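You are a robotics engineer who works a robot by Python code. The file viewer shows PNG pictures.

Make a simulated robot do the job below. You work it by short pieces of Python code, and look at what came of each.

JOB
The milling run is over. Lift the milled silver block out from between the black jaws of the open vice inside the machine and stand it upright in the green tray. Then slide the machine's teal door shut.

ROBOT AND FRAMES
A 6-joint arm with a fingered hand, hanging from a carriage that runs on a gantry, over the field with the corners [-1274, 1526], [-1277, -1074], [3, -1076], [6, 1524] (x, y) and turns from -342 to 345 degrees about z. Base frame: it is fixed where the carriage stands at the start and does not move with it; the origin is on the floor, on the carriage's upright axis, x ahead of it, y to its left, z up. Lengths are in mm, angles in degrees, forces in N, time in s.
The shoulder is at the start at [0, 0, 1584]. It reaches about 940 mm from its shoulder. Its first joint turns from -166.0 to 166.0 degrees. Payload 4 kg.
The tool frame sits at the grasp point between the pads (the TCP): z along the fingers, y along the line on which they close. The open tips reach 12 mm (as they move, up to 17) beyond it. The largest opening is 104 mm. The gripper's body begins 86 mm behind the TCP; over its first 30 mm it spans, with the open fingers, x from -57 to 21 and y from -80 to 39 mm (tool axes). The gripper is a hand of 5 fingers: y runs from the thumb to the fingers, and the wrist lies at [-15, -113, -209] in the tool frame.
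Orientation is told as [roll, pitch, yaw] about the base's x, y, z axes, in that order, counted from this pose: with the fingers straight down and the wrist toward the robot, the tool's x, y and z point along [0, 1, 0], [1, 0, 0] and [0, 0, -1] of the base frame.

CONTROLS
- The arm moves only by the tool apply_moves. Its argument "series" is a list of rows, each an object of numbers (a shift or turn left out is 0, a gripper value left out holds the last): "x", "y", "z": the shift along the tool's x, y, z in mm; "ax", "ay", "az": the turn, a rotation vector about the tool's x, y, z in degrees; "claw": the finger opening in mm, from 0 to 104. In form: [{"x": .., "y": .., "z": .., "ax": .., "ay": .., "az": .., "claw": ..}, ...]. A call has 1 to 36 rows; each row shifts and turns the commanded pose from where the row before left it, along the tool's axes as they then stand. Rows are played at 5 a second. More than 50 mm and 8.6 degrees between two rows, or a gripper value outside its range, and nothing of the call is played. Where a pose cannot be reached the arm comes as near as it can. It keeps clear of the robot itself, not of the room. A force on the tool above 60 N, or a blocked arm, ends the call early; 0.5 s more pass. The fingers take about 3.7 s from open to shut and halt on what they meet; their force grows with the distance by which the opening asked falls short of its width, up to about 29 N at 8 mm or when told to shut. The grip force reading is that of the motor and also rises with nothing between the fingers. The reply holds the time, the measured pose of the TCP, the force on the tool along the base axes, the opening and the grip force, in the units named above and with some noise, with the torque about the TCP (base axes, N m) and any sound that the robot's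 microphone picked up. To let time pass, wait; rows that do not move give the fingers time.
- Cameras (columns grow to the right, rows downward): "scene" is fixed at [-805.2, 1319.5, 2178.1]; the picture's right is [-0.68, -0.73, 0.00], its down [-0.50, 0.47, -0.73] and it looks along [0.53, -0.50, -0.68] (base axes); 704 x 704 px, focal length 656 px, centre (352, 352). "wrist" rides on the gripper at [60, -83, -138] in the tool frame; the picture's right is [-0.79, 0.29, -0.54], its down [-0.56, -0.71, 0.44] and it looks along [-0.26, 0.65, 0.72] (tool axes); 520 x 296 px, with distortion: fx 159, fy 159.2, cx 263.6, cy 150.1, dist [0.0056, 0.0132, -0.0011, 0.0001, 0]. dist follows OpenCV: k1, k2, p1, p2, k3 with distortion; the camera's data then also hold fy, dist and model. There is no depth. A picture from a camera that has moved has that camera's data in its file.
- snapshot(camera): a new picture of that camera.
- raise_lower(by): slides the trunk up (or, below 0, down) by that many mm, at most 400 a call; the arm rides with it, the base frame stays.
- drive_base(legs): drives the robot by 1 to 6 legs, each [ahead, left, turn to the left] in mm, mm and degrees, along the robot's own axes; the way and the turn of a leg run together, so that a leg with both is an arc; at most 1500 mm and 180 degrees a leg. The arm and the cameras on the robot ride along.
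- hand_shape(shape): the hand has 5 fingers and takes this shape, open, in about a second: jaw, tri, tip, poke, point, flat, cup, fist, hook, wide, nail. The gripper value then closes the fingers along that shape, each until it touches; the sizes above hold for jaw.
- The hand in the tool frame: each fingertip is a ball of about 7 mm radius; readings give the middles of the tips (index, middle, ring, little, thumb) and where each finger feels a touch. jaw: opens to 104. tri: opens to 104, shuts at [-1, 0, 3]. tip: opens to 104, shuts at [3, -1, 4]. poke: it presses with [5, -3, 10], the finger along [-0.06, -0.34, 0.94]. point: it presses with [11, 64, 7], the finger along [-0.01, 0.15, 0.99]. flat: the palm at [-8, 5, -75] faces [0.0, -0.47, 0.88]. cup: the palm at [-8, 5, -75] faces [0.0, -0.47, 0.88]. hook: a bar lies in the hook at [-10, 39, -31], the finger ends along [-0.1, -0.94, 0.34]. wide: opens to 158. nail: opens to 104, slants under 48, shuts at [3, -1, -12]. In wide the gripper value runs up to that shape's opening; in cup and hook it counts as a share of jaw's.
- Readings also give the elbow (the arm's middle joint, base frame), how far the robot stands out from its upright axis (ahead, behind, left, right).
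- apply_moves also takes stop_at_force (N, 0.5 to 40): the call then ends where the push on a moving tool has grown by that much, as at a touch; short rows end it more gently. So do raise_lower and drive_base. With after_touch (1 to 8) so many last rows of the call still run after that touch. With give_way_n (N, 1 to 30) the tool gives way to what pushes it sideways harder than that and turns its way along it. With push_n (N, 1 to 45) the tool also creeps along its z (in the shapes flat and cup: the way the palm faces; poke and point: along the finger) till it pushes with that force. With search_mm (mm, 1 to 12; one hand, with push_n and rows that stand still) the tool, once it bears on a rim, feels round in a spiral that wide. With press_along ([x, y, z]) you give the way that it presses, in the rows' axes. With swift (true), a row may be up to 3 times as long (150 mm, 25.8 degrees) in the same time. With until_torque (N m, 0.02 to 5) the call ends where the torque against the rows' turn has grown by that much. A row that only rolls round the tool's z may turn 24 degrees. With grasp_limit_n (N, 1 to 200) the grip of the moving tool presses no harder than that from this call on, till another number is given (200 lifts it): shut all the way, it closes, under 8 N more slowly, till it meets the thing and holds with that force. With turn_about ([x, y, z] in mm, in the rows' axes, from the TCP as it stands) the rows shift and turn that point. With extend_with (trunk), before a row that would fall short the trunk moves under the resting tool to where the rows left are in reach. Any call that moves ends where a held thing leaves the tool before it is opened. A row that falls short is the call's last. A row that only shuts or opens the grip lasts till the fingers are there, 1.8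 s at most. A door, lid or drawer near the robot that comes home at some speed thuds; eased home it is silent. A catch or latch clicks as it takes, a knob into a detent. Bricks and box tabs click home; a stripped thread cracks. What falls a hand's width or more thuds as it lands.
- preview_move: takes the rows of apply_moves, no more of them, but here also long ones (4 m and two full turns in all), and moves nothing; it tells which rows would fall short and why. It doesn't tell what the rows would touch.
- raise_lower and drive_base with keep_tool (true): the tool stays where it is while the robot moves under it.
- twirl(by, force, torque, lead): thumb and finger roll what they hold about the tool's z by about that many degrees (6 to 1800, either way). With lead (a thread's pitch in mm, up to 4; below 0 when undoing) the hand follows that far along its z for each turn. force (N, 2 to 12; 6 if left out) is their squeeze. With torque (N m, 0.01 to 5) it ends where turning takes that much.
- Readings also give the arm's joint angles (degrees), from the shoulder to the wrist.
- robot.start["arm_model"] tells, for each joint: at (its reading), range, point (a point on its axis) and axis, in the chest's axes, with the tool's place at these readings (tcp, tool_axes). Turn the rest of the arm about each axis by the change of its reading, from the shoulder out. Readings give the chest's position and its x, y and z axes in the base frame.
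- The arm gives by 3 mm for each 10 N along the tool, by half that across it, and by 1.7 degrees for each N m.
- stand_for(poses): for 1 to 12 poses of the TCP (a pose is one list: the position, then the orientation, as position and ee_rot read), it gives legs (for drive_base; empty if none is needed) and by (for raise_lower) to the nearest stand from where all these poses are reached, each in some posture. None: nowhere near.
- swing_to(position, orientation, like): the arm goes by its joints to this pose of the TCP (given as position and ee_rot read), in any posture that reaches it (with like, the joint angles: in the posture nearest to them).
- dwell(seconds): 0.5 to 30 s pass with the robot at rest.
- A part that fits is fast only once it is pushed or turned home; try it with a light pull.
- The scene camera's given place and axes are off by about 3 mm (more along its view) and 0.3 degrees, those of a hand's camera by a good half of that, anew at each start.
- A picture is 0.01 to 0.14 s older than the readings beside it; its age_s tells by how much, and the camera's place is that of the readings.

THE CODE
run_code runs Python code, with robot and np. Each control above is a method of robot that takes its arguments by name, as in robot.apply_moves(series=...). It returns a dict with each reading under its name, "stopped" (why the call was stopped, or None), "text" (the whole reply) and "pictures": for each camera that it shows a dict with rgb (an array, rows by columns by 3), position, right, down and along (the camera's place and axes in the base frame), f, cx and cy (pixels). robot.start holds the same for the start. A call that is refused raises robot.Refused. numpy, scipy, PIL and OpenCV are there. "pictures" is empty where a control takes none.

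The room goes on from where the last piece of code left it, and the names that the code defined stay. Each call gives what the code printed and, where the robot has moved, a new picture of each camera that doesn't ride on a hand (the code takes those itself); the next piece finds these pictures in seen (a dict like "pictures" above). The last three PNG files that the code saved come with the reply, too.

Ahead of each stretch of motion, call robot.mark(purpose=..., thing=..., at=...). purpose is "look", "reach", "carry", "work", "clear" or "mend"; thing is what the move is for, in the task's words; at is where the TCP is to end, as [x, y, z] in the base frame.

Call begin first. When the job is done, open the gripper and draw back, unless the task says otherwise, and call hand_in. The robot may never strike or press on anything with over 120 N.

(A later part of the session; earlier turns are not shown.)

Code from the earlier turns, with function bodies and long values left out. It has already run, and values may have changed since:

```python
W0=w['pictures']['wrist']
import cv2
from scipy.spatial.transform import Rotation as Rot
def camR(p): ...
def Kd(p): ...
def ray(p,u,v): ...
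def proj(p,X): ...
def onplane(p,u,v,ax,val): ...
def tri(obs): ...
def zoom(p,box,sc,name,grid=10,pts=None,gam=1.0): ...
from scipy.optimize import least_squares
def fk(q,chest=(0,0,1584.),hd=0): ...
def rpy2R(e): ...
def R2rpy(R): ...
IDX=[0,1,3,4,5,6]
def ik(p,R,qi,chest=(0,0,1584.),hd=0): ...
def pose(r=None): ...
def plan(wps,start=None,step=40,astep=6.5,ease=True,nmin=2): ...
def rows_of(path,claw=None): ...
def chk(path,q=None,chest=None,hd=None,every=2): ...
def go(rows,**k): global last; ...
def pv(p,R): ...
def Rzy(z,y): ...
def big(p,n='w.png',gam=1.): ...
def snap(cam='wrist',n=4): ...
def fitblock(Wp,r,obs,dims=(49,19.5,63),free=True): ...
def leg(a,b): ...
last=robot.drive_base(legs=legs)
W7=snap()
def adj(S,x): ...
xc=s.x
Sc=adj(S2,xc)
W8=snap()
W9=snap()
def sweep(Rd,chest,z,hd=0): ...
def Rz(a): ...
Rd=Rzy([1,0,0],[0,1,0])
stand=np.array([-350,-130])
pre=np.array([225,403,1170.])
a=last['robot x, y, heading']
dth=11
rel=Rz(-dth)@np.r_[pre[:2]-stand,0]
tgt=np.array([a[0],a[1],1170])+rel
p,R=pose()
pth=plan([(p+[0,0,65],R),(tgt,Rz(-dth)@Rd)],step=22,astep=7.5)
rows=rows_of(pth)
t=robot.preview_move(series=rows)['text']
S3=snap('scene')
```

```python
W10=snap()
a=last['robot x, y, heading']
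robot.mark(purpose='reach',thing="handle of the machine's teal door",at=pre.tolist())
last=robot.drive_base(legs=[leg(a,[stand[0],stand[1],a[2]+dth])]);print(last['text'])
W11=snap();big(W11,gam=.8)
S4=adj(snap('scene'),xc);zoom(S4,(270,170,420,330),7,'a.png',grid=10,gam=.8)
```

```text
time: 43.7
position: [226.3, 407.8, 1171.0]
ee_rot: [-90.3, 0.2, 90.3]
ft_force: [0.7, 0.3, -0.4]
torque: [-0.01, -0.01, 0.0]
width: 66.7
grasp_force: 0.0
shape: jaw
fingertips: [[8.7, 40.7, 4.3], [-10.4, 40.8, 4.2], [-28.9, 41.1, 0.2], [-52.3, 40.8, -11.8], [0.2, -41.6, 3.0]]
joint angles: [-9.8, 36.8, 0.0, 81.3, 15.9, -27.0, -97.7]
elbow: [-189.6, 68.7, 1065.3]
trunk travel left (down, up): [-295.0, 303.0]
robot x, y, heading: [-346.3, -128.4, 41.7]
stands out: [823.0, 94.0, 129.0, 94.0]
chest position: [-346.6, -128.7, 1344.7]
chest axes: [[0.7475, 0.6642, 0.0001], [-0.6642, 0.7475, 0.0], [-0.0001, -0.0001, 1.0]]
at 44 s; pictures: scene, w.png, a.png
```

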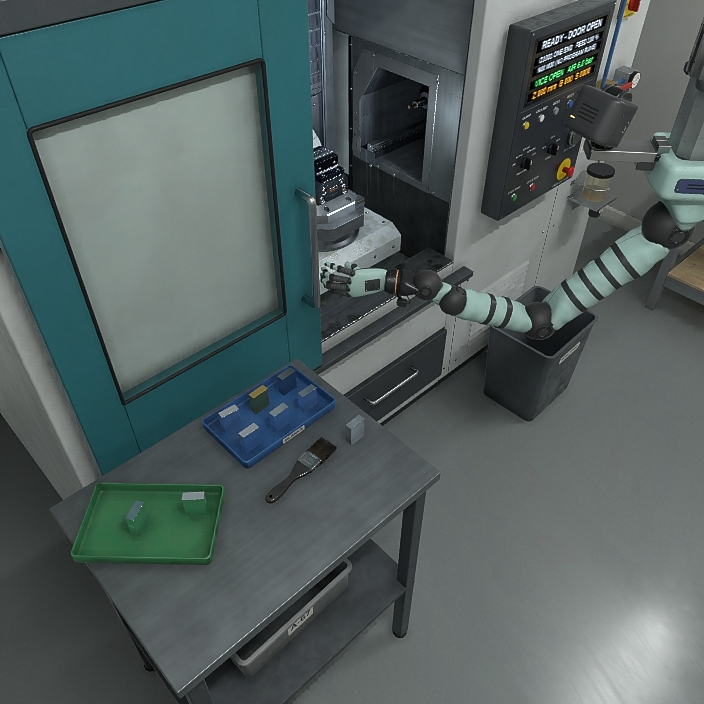

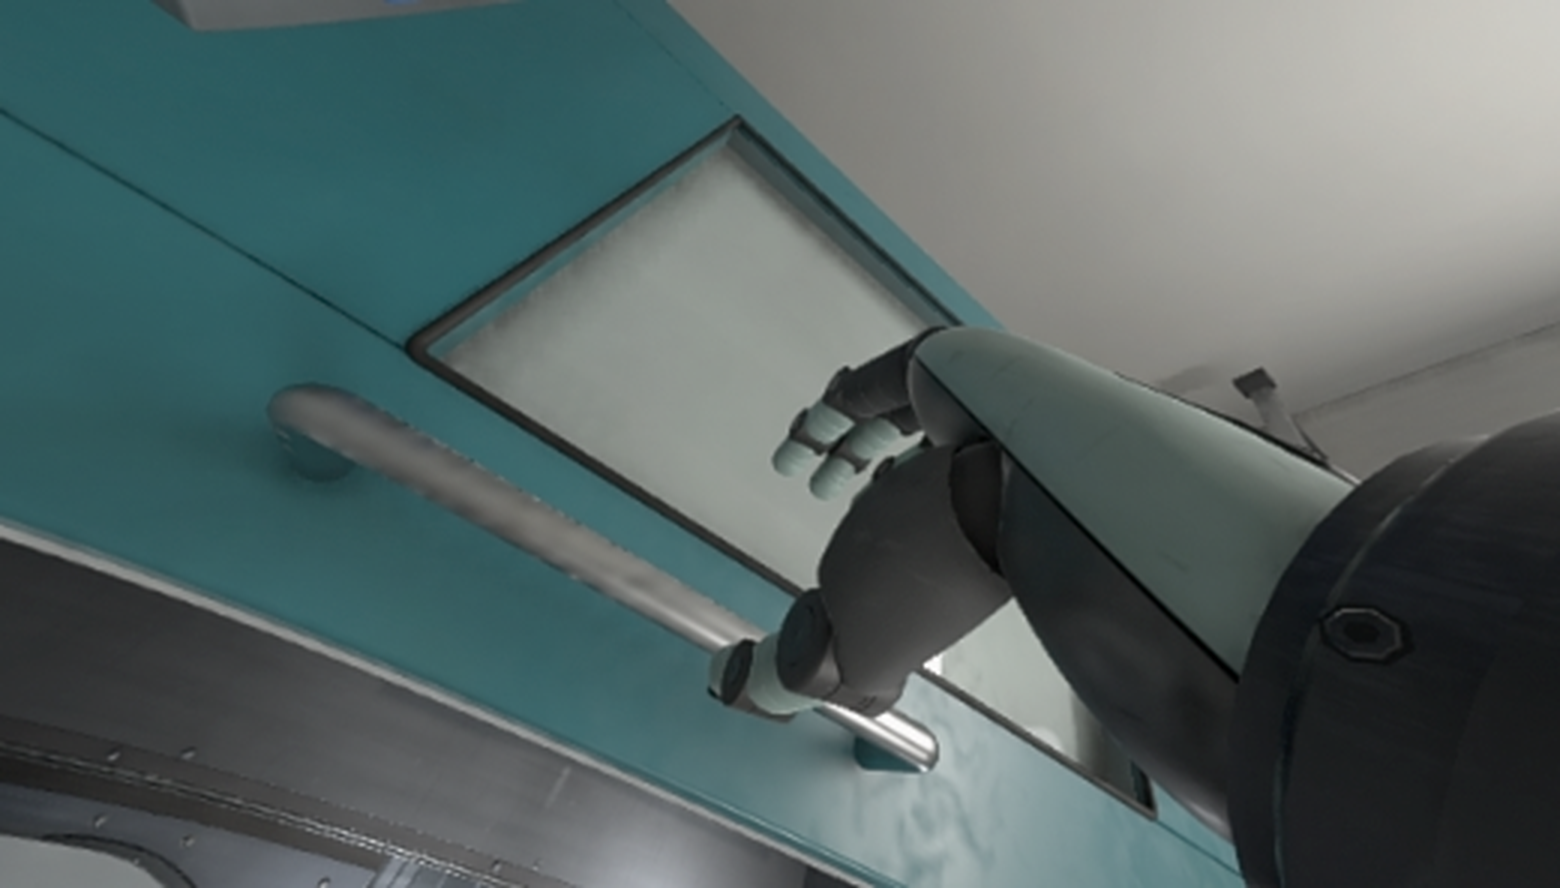

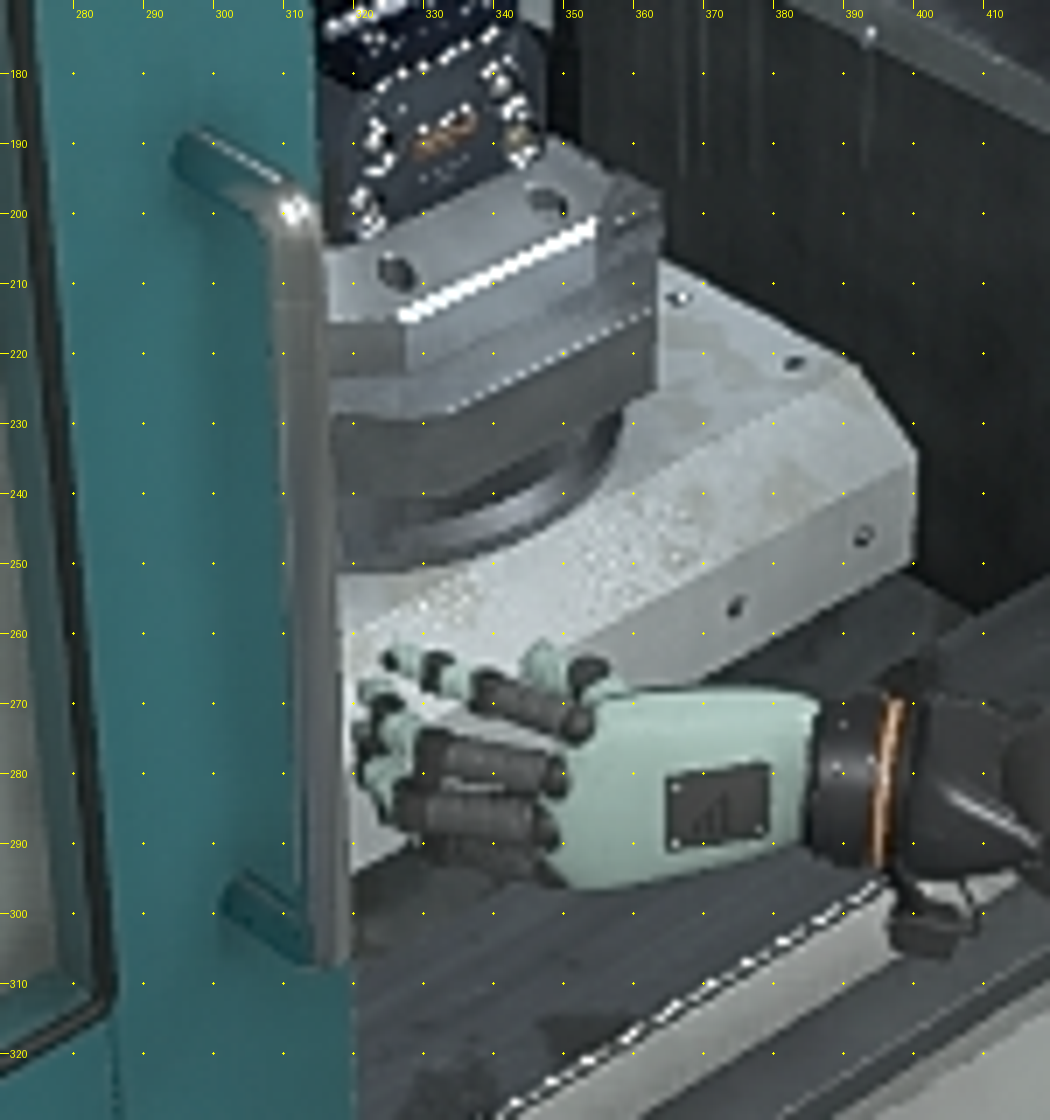

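```python
# vertical bar: tangent rays in plan view
E=[(W11,600/3,533/3),(W11,575/3,579/3),(W11,450/3,448/3),(W11,425/3,497/3),(S4,310.6,250),(S4,317.4,250),(S4,309,220),(S4,316.3,220),(W0,48,20),(W0,58,40)]
def f(x):
    e=[]
    for p_,u,v in E:
        o,r=ray(p_,u,v);d=r[:2]/np.linalg.norm(r[:2]);w=x[:2]-o[:2];e.append(abs(d[0]*w[1]-d[1]*w[0])-x[2])
    return e
s=least_squares(f,[316,404,11]);print(s.x,s.fun.round(1));bar=s.x
print('window corner',tri([(S4,285,313.5),(W11,412/3,349/3)]),tri([(S4,124,402.5),(W11,738/3,119/3)]),tri([(S4,263.5,60.5),(W11,1153/3,815/3)]))
zoom(S4,(430,0,650,300),5,'a.png',grid=20,gam=.8)
for n,(u,v) in dict(panel_back=(481,212),railend=(472,271),sill_r=(452,262)).items(): print(n,onplane(S4,u,v,0,415).round())
H=np.array([bar[0]+10,bar[1],1170])
pth=plan([(H,Rd)],step=25);pth2=plan([(H+[0,-740,0],Rd)],start=pth[-1],step=30);chk(pth+pth2[1:],every=4)
print(robot.preview_move(series=rows_of(pth+pth2[1:]))['text'])
```

```text
[315.51297899 403.6325202   10.09029098] [ 1.3  0.5  0.8  0.1 -1.4 -0.9 -1.  -0.7  0.6  0.7]
window corner (array([369.2, 475.9, 981.3]), [1.2, 1.2]) (array([370.3, 981.1, 981.9]), [0.1, 0.1]) (array([ 371.2,  473.6, 1674.6]), [0.5, 0.5])
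panel_back [ 415. -480.  896.]
railend [ 415. -482.  627.]
sill_r [ 415. -343.  738.]
0 [ 226.  408. 1171.] [-10.  37.  81.  16. -27. -98.] 0.0 el [-187.   72. 1067.] w1 [ -40.  255. 1150.] w2 [  18.  293. 1185.]
4 [ 300.  405. 1170.] [ -3.  45.  66.   8. -21. -93.] 0.0 el [-140.   77. 1104.] w1 [  32.  248. 1157.] w2 [  91.  291. 1185.]
8 [ 326.  373. 1170.] [  1.  44.  67.   4. -21. -91.] 0.0 el [-127.   59. 1102.] w1 [  58.  217. 1157.] w2 [ 116.  260. 1185.]
12 [ 326.  255. 1170.] [ 13.  34.  87.  -9. -30. -85.] 0.0 el [-137.  -13. 1052.] w1 [  64.   98. 1146.] w2 [ 116.  142. 1185.]
16 [ 326.  137. 1170.] [ 28.  28.  98. -28. -33. -74.] 0.0 el [-144.  -78. 1030.] w1 [  71.  -25. 1144.] w2 [ 116.   24. 1185.]
20 [ 326.   19. 1170.] [ 45.  27. 102. -47. -29. -63.] 0.0 el [-143. -139. 1027.] w1 [  72. -150. 1152.] w2 [ 116.  -95. 1185.]
24 [ 326.  -99. 1170.] [ 60.  30.  98. -62. -21. -57.] 0.0 el [-137. -200. 1038.] w1 [  67. -269. 1162.] w2 [ 116. -213. 1185.]
28 [ 326. -217. 1170.] [ 74.  37.  87. -72. -11. -58.] 0.0 el [-131. -264. 1066.] w1 [  60. -384. 1172.] w2 [ 116. -331. 1185.]
32 [ 326. -327. 1170.] [ 84.  47.  67. -80.  -4. -67.] 0.0 el [-123. -329. 1115.] w1 [  56. -489. 1179.] w2 [ 116. -440. 1185.]
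33 [ 326. -336. 1170.] [ 84.  48.  64. -80.  -4. -68.] 0.0 el [-123. -335. 1121.] w1 [  55. -498. 1180.] w2 [ 116. -450. 1185.]
every row is in reach
fingertips at the last pose, as now bent (base frame): [[330.0, -296.0, 1159.0], [330.0, -295.0, 1178.0], [326.0, -295.0, 1197.0], [314.0, -296.0, 1220.0], [329.0, -378.0, 1168.0]]
at 44 s; pictures: scene, a.png
```

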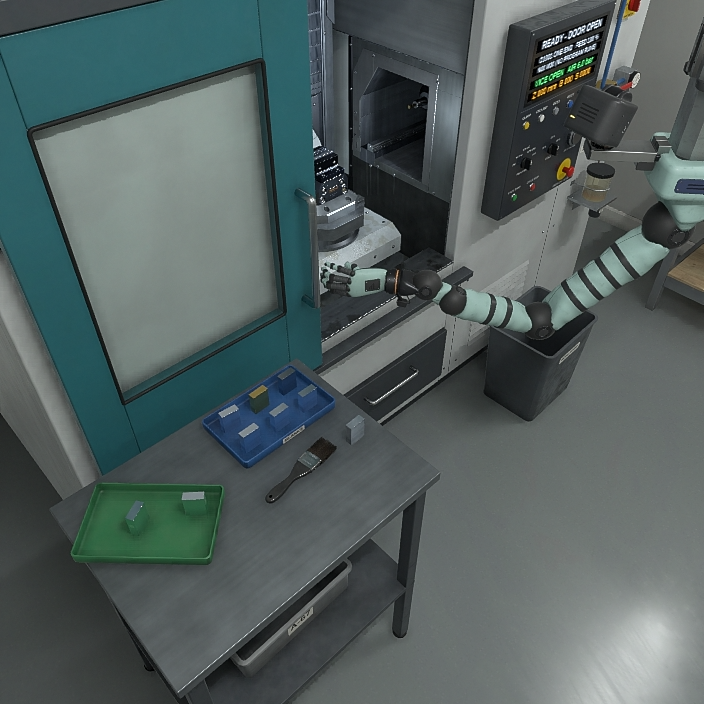

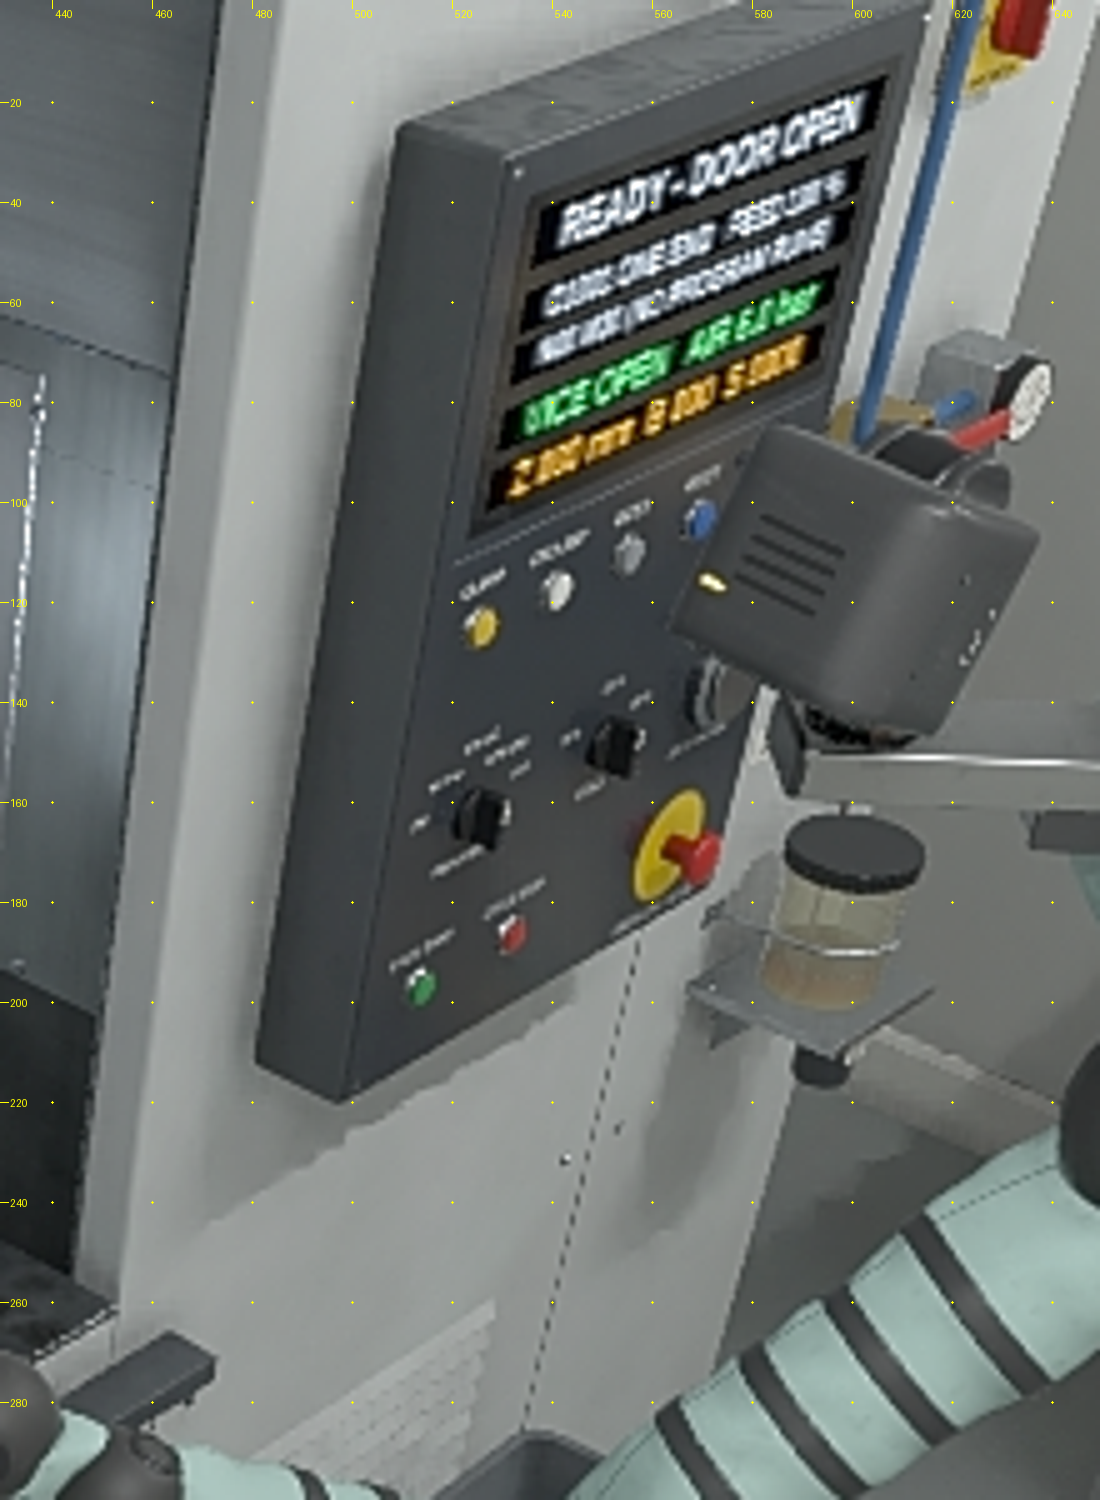

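```python
H=np.array([325,403.6,1170])
robot.mark(purpose='reach',thing="handle of the machine's teal door",at=H.tolist())
go(rows_of(plan([(H,Rd)],step=22)))
assert not last['stopped'] and np.linalg.norm(last['ft_force'])<4
go([dict(claw=0),{},{}],grasp_limit_n=25)
W12=snap();zoom(W12,(150,90,350,270),6,'a.png',grid=0,gam=.7)
```

```text
time: 45.5
position: [324.9, 400.7, 1168.8]
ee_rot: [-90.1, -0.3, 90.1]
ft_force: [-0.7, -0.2, 0.2]
torque: [-0.01, -0.02, 0.01]
width: 66.7
grasp_force: 0.1
shape: jaw
fingertips: [[8.7, 40.7, 4.3], [-10.4, 40.8, 4.2], [-28.9, 41.1, 0.2], [-52.3, 40.8, -11.8], [0.2, -41.6, 3.0]]
joint angles: [-1.2, 47.5, 0.0, 60.6, 6.0, -17.8, -91.7]
elbow: [-123.8, 77.5, 1118.4]
joints allow a turn about the tool's z of: [50.0, -70.0]
trunk travel left (down, up): [-295.0, 303.0]
robot x, y, heading: [-346.2, -128.7, 41.7]
stands out: [893.0, 94.0, 104.0, 94.0]
chest position: [-346.6, -129.2, 1344.7]
chest axes: [[0.7475, 0.6643, -0.0001], [-0.6643, 0.7475, -0.0001], [0.0, 0.0001, 1.0]]
time: 48.7
position: [327.2, 400.3, 1168.5]
ee_rot: [-90.2, 0.2, 89.9]
ft_force: [6.0, 0.3, -0.2]
mean force: [1.1, 0.69, 0.2]
torque: [-0.24, -0.04, 0.0]
width: 7.8
grasp_force: 25.0
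shape: jaw
fingertips: [[5.6, 11.0, 3.2], [-9.4, 8.7, 2.8], [-26.9, 15.2, 0.3], [-47.4, 19.1, -12.8], [-0.4, -6.4, 1.1]]
touch: [[6.3, 12.7, -5.0], [-9.9, 9.7, -2.7], [-27.4, 10.8, -4.0], [-47.2, 14.9, -11.8], [0.7, -5.9, -7.2]]
joint angles: [-1.1, 47.8, 0.0, 60.1, 6.0, -17.8, -92.0]
elbow: [-121.6, 78.8, 1121.1]
joints allow a turn about the tool's z of: [50.0, -70.0]
trunk travel left (down, up): [-295.0, 303.0]
robot x, y, heading: [-346.2, -128.7, 41.7]
stands out: [878.0, 94.0, 104.0, 94.0]
chest position: [-345.3, -130.4, 1344.3]
chest axes: [[0.7477, 0.6641, 0.0006], [-0.6641, 0.7477, -0.0005], [-0.0007, 0.0, 1.0]]
at 49 s; pictures: scene, a.png
```

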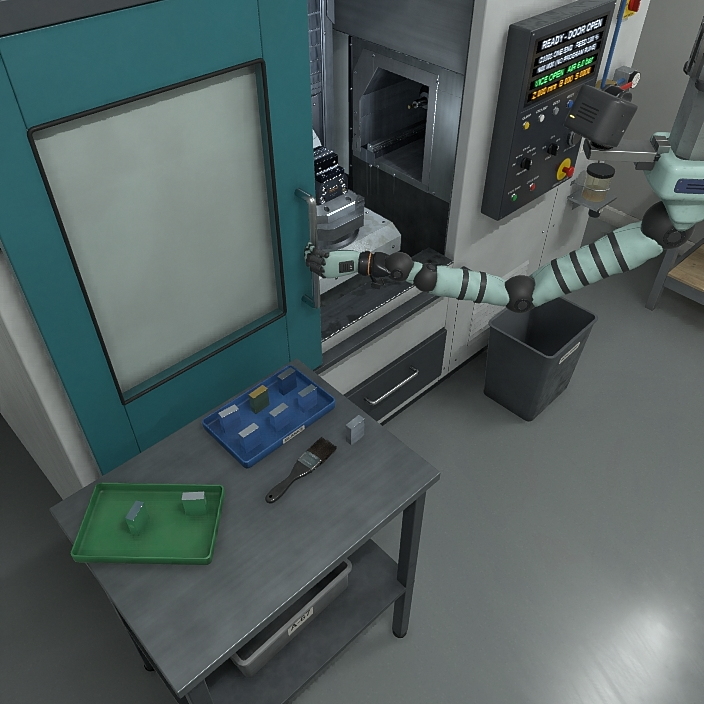

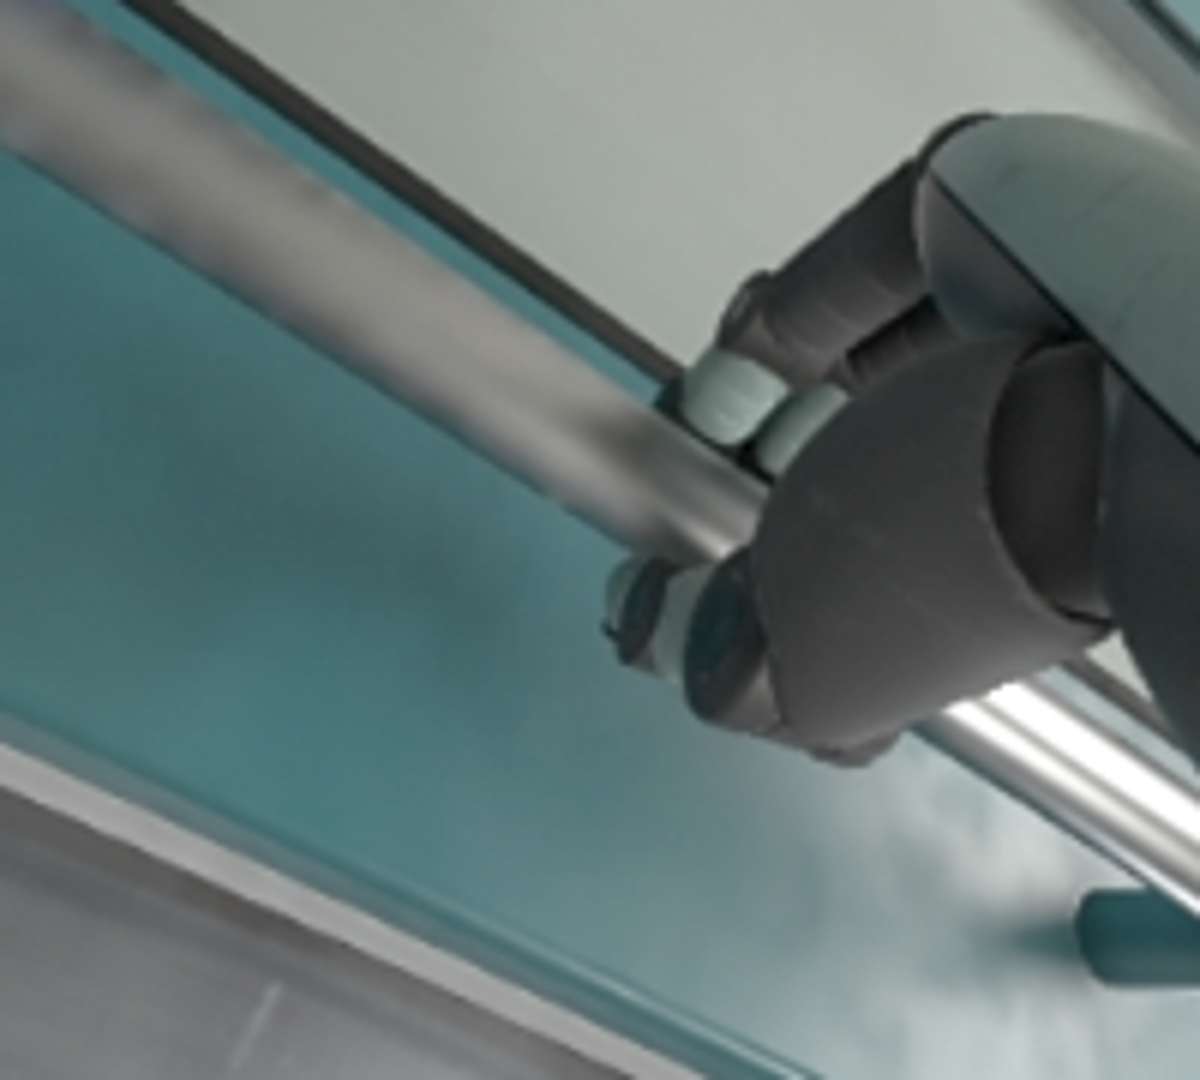

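```python
st=[3,6,10,14,18]+[20.5]*27+[16,12,8,5]
robot.mark(purpose='work',thing="machine's teal door",at=[326,403-sum(st),1170])
go([dict(y=-s) for s in st],give_way_n=15)
W13=snap();big(W13,gam=.8)
S5=adj(snap('scene'),xc);zoom(S5,(380,0,620,300),4,'a.png',grid=20,gam=.8)
```

```text
time: 56.4
position: [329.1, -238.9, 1169.2]
ee_rot: [-90.1, -0.1, 90.3]
ft_force: [8.4, 9.6, 1.9]
torque: [-0.08, 0.07, -0.16]
width: 8.7
grasp_force: 25.0
shape: jaw
fingertips: [[7.3, 13.7, 3.6], [-10.8, 9.8, 4.2], [-26.2, 16.2, 1.0], [-47.3, 24.1, -12.2], [-0.2, -1.0, 0.6]]
touch: [[8.0, 19.5, -10.8], [-10.3, 15.1, -5.2], [-28.6, 16.2, -6.8], [-47.8, 19.6, -11.9], [0.0, -0.5, -8.6]]
joint angles: [75.7, 38.6, 0.0, 83.3, -73.9, -9.7, -59.5]
elbow: [-127.5, -277.9, 1077.3]
joints allow a turn about the tool's z of: [250.0, -30.0]
trunk travel left (down, up): [-295.0, 303.0]
robot x, y, heading: [-346.2, -128.7, 41.7]
stands out: [455.0, 94.0, 104.0, 541.0]
chest position: [-345.4, -128.7, 1344.8]
chest axes: [[0.7475, 0.6642, 0.0015], [-0.6642, 0.7475, 0.0], [-0.0011, -0.001, 1.0]]
at 56 s; pictures: scene, w.png, a.png
```

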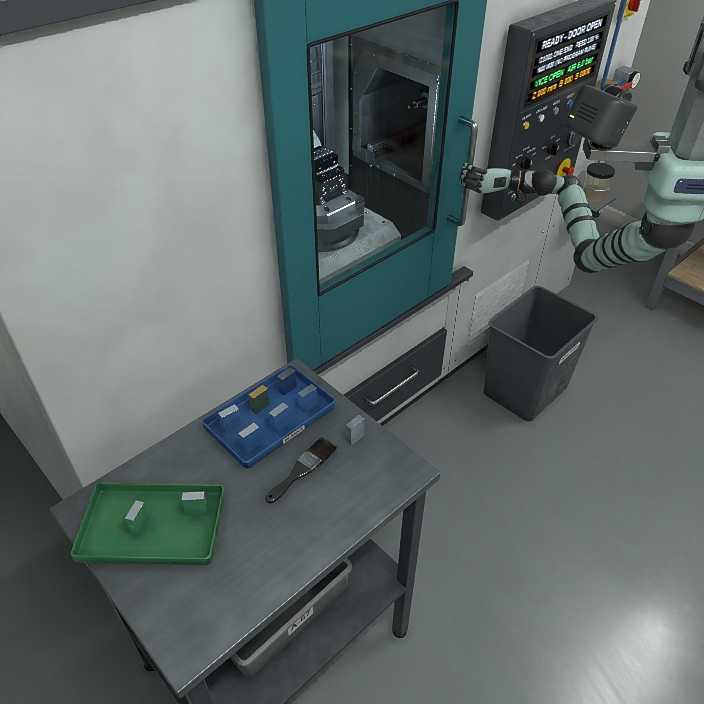

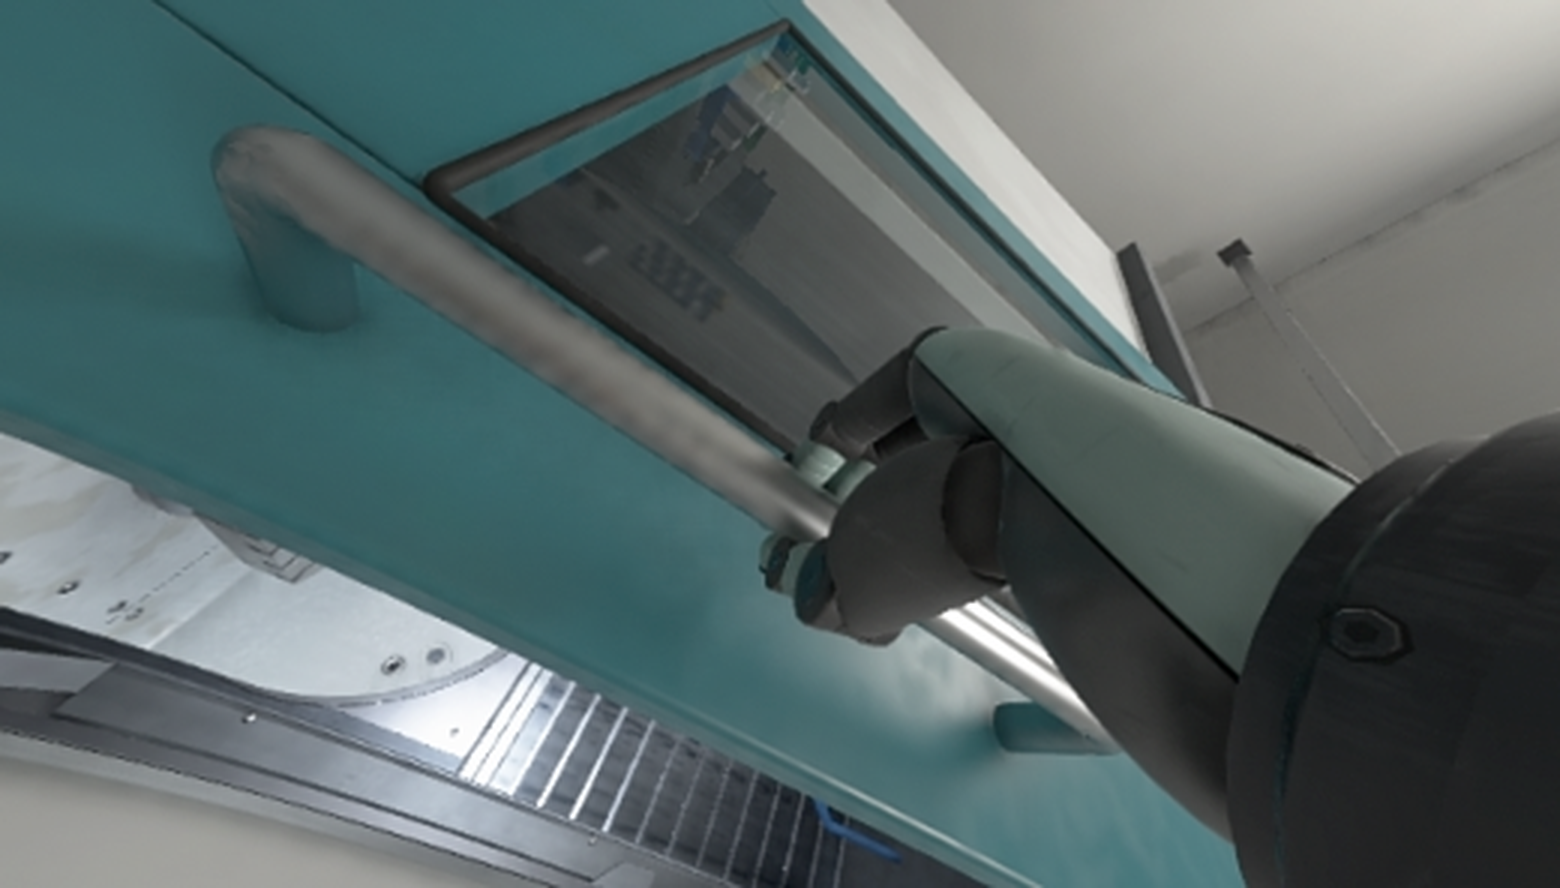

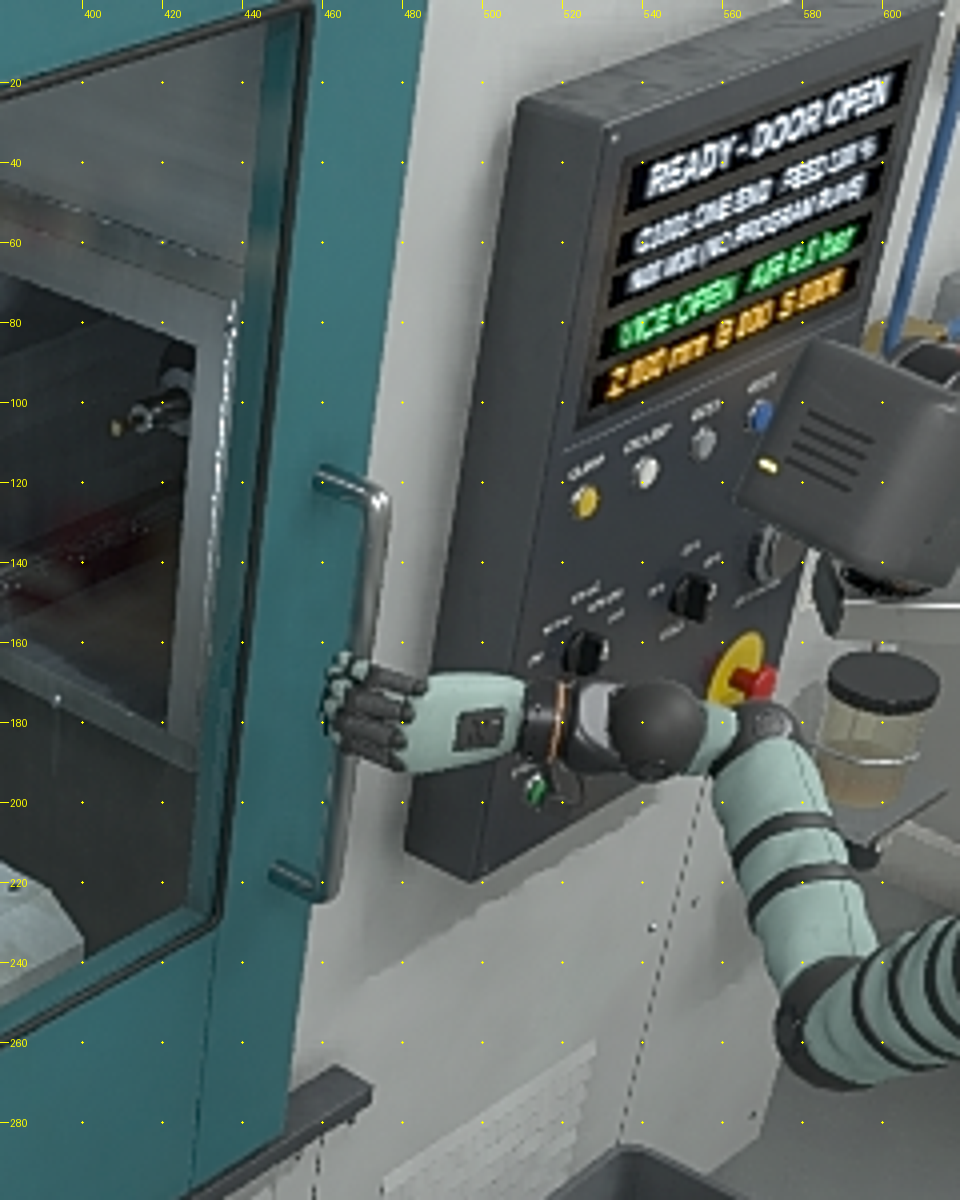

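```python
print('edge',onplane(S5,451,281,0,371),onplane(S5,474,100,0,371),'left edge',onplane(S5,272,200,0,371))
rows=[dict(y=-4.5) for i in range(29)]
t=robot.preview_move(series=rows)['text'];print(t)
robot.mark(purpose='work',thing="machine's teal door",at=[328,-330,1170])
go(rows,stop_at_force=14)
W14=snap();big(W14,gam=.8)
S6=adj(snap('scene'),xc);zoom(S6,(380,0,620,300),4,'a.png',grid=20,gam=.8)
```

```text
edge [ 371.         -291.93472583  699.46974675] [ 371.         -287.02633038 1379.86090717] left edge [ 371.          483.95783923 1345.69260202]
every row is in reach
fingertips at the last pose, as now bent (base frame): [[330.0, -360.0, 1161.0], [330.0, -364.0, 1178.0], [326.0, -358.0, 1195.0], [313.0, -350.0, 1216.0], [326.0, -375.0, 1168.0]]
time: 61.4
position: [330.6, -325.0, 1167.2]
ee_rot: [-89.9, 0.0, 90.4]
ft_force: [6.0, 8.2, 0.6]
torque: [-0.08, 0.11, -0.17]
width: 9.2
grasp_force: 24.8
shape: jaw
fingertips: [[6.6, 14.8, 4.0], [-10.3, 8.0, 3.5], [-26.7, 15.0, 1.0], [-48.5, 26.0, -12.2], [1.0, 0.3, -0.9]]
touch: [[7.9, 20.4, -13.4], [-8.6, 13.6, -6.5], [-27.6, 16.9, -7.4], [-48.5, 21.3, -13.1], [-0.2, 0.8, -8.5]]
joint angles: [83.1, 47.6, 0.0, 64.8, -79.8, -4.2, -67.7]
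elbow: [-117.1, -332.4, 1119.4]
joints allow a turn about the tool's z of: [240.0, -10.0]
trunk travel left (down, up): [-295.0, 303.0]
robot x, y, heading: [-346.2, -128.9, 41.7]
stands out: [398.0, 94.0, 105.0, 605.0]
chest position: [-345.8, -128.9, 1344.8]
chest axes: [[0.748, 0.6637, 0.0012], [-0.6637, 0.748, 0.0002], [-0.0007, -0.001, 1.0]]
heard: click
stopped in row 23: the force on the tool changed by as much as was asked; the commanded pose now lies on the row's line, as far along as the tool got
at 61 s; pictures: scene, w.png, a.png
```

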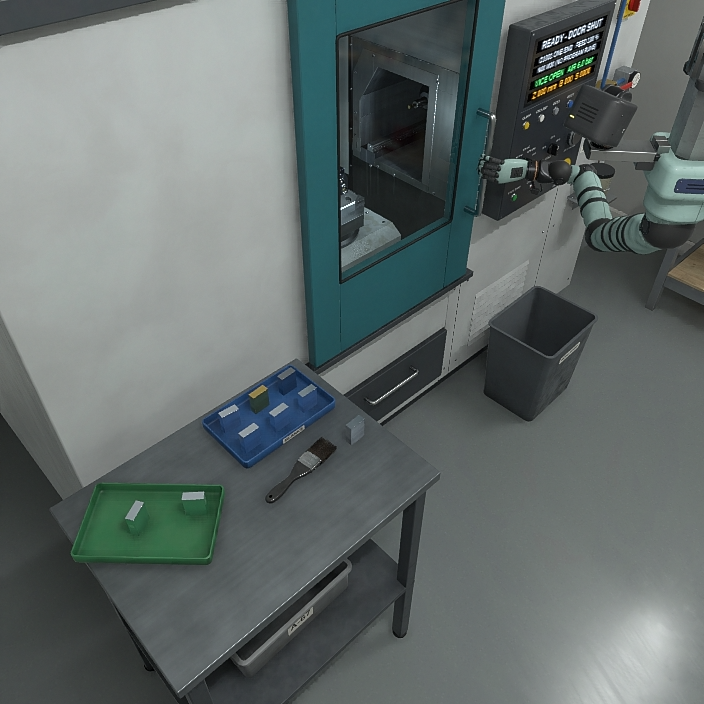

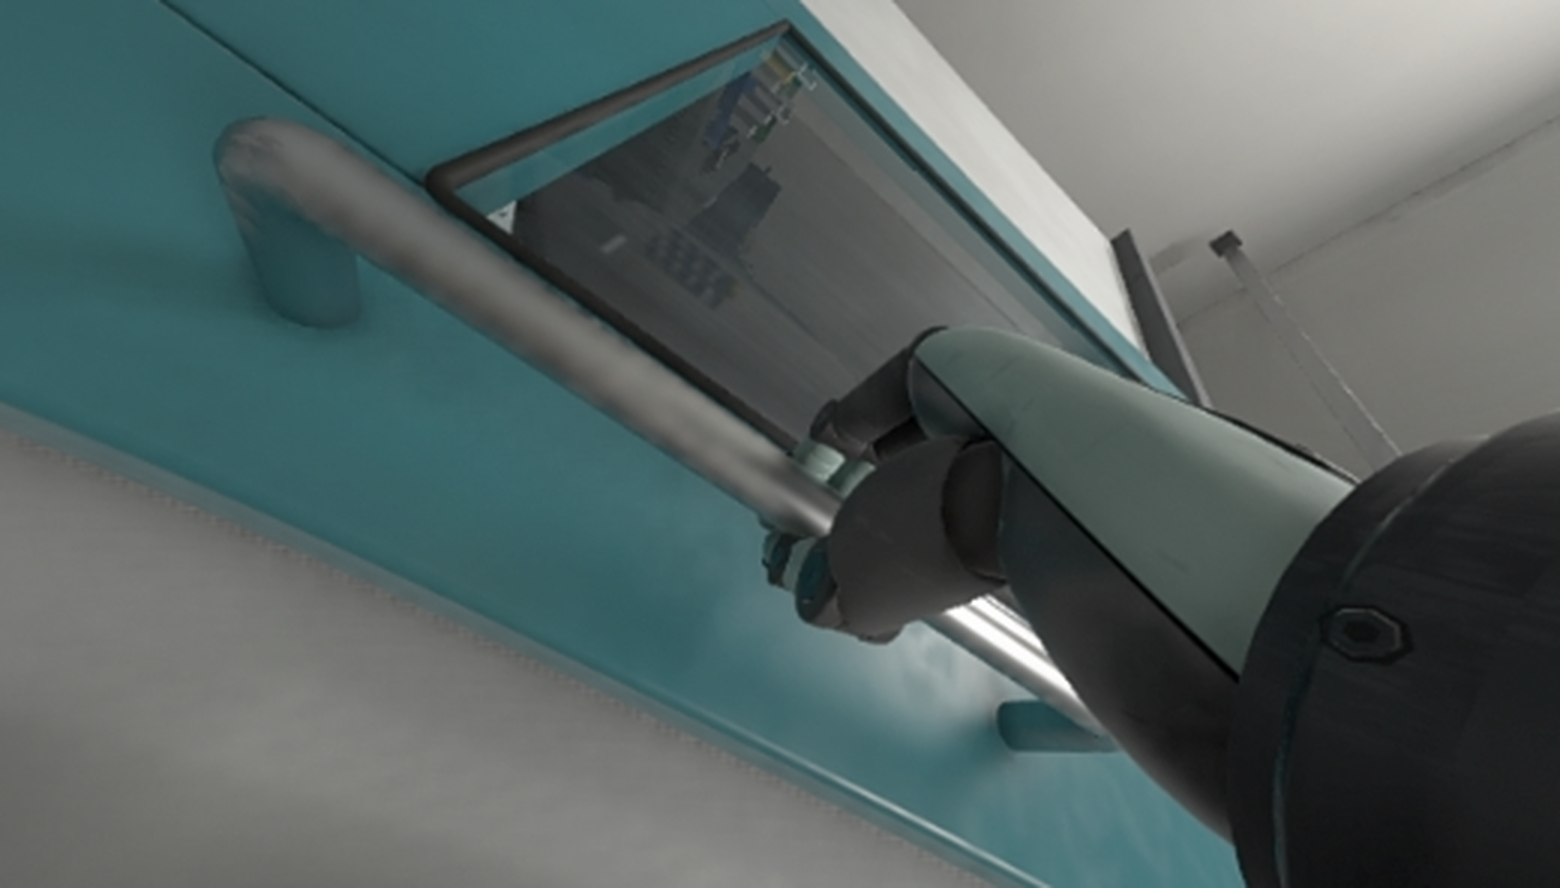

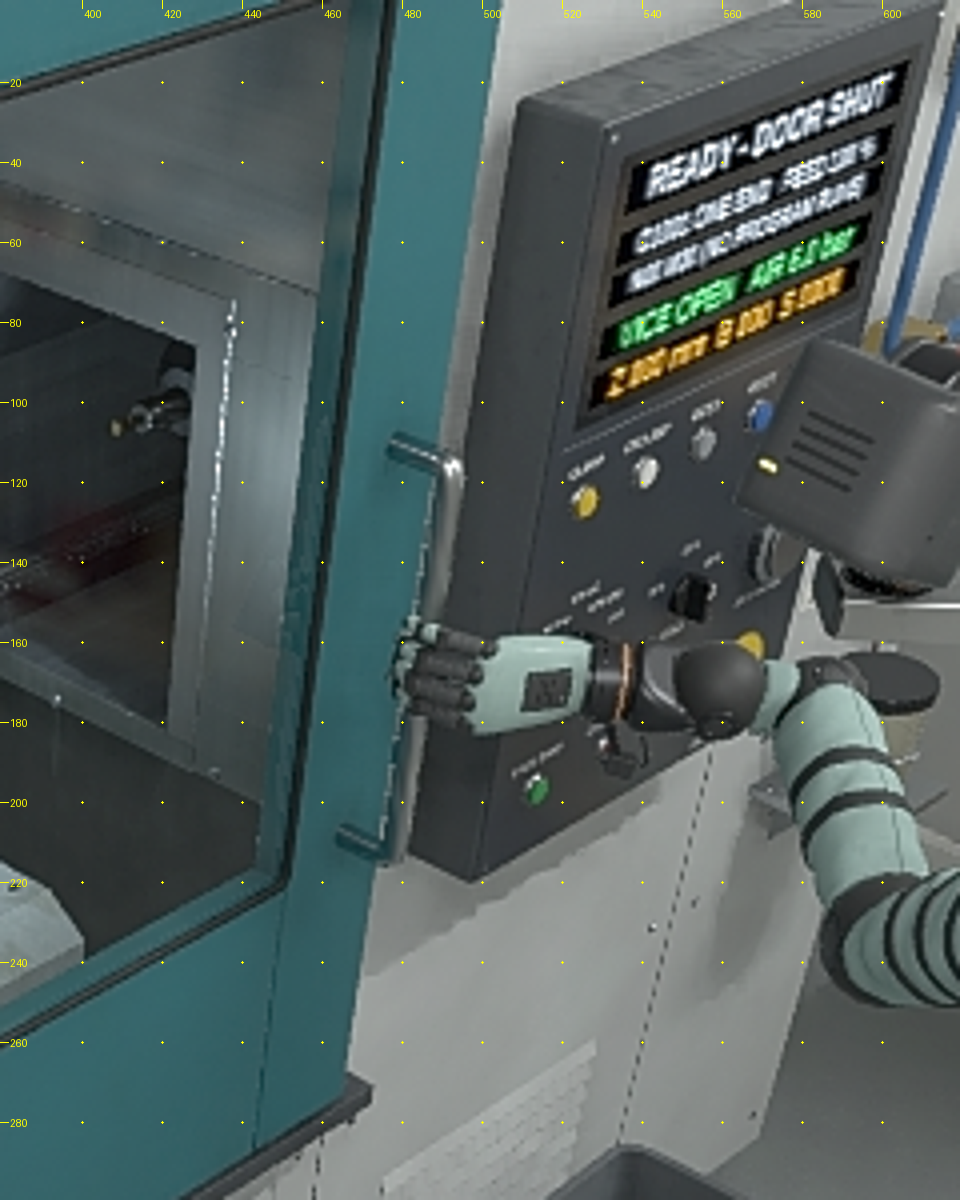

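```python
p,R=pose()
pth=plan([(p+[-45,5,0],Rz(-5)@R),([185,-325,1168],Rz(-22)@R)],step=22);chk(pth)
rows=rows_of(pth);t=robot.preview_move(series=rows)['text'];print(t)
assert 'would fall short' not in t
robot.mark(purpose='clear',thing="machine's teal door",at=[185,-325,1168])
go([dict(claw=70)]+rows)
W15=snap();big(W15,gam=.8)
S7=adj(snap('scene'),xc);zoom(S7,(380,0,660,300),4,'a.png',grid=0,gam=.8);zoom(S7,(50,340,400,600),4,'b.png',grid=0,gam=.8)
g=lambda S,b: cv2.cvtColor(S['rgb'][b[1]:b[3],b[0]:b[2]],cv2.COLOR_RGB2GRAY).astype(np.float32)
print('door shift since click',cv2.phaseCorrelate(g(S6,(290,230,400,350)),g(S7,(290,230,400,350))))
print('block top',[onplane(S7,u,v,2,943).round().tolist() for u,v in [(124.5,517.5),(133,520),(143.5,502),(135,500)]])
```

```text
0 [ 331. -325. 1167.] [ 83.  47.  65. -80.  -4. -68.] 0.0 el [-119. -329. 1118.] w1 [  62. -489. 1177.] w2 [ 122. -440. 1183.]
2 [ 309. -322. 1167.] [ 84.  42.  76. -79.  -6. -62.] 0.0 el [-138. -318. 1092.] w1 [  35. -476. 1175.] w2 [  97. -428. 1183.]
4 [ 268. -320. 1167.] [ 86.  34.  93. -77. -10. -54.] 0.0 el [-174. -297. 1054.] w1 [ -17. -450. 1172.] w2 [  46. -405. 1183.]
6 [ 227. -321. 1168.] [ 88.  26. 108. -75. -15. -48.] 0.0 el [-208. -273. 1024.] w1 [ -69. -420. 1168.] w2 [  -4. -378. 1183.]
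8 [ 192. -324. 1168.] [ 90.  20. 118. -73. -19. -44.] 0.0 el [-236. -253. 1006.] w1 [-110. -396. 1166.] w2 [ -44. -357. 1183.]
9 [ 185. -325. 1168.] [ 91.  19. 120. -73. -19. -43.] 0.0 el [-241. -250. 1003.] w1 [-117. -391. 1166.] w2 [ -51. -354. 1183.]
every row is in reach
fingertips at the last pose, as now bent (base frame): [[192.0, -316.0, 1162.0], [189.0, -322.0, 1179.0], [188.0, -315.0, 1196.0], [181.0, -300.0, 1217.0], [182.0, -328.0, 1169.0]]
time: 66.4
position: [183.7, -326.7, 1169.3]
ee_rot: [-90.1, 0.0, 68.6]
ft_force: [0.3, -0.3, -0.6]
torque: [0.0, -0.02, -0.01]
width: 69.9
grasp_force: 0.1
shape: jaw
fingertips: [[8.5, 42.0, 4.4], [-10.2, 41.6, 4.1], [-30.3, 42.4, 0.0], [-52.5, 42.0, -12.7], [-0.4, -42.5, 3.3]]
joint angles: [91.1, 19.6, 0.0, 120.2, -73.3, -18.7, -42.9]
elbow: [-243.1, -253.0, 1004.7]
joints allow a turn about the tool's z of: [190.0, -10.0]
trunk travel left (down, up): [-295.0, 303.0]
robot x, y, heading: [-346.2, -128.7, 41.7]
stands out: [318.0, 94.0, 104.0, 534.0]
chest position: [-346.6, -128.9, 1345.4]
chest axes: [[0.7475, 0.6642, 0.0001], [-0.6642, 0.7475, -0.0001], [-0.0001, 0.0, 1.0]]
door shift since click ((-0.006375873253332998, -0.01145112575179752), 1.0037319240305158)
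block top [[104.0, 1137.0, 943.0], [86.0, 1126.0, 943.0], [111.0, 1086.0, 943.0], [129.0, 1097.0, 943.0]]
at 66 s; pictures: scene, w.png, a.png, b.png
```

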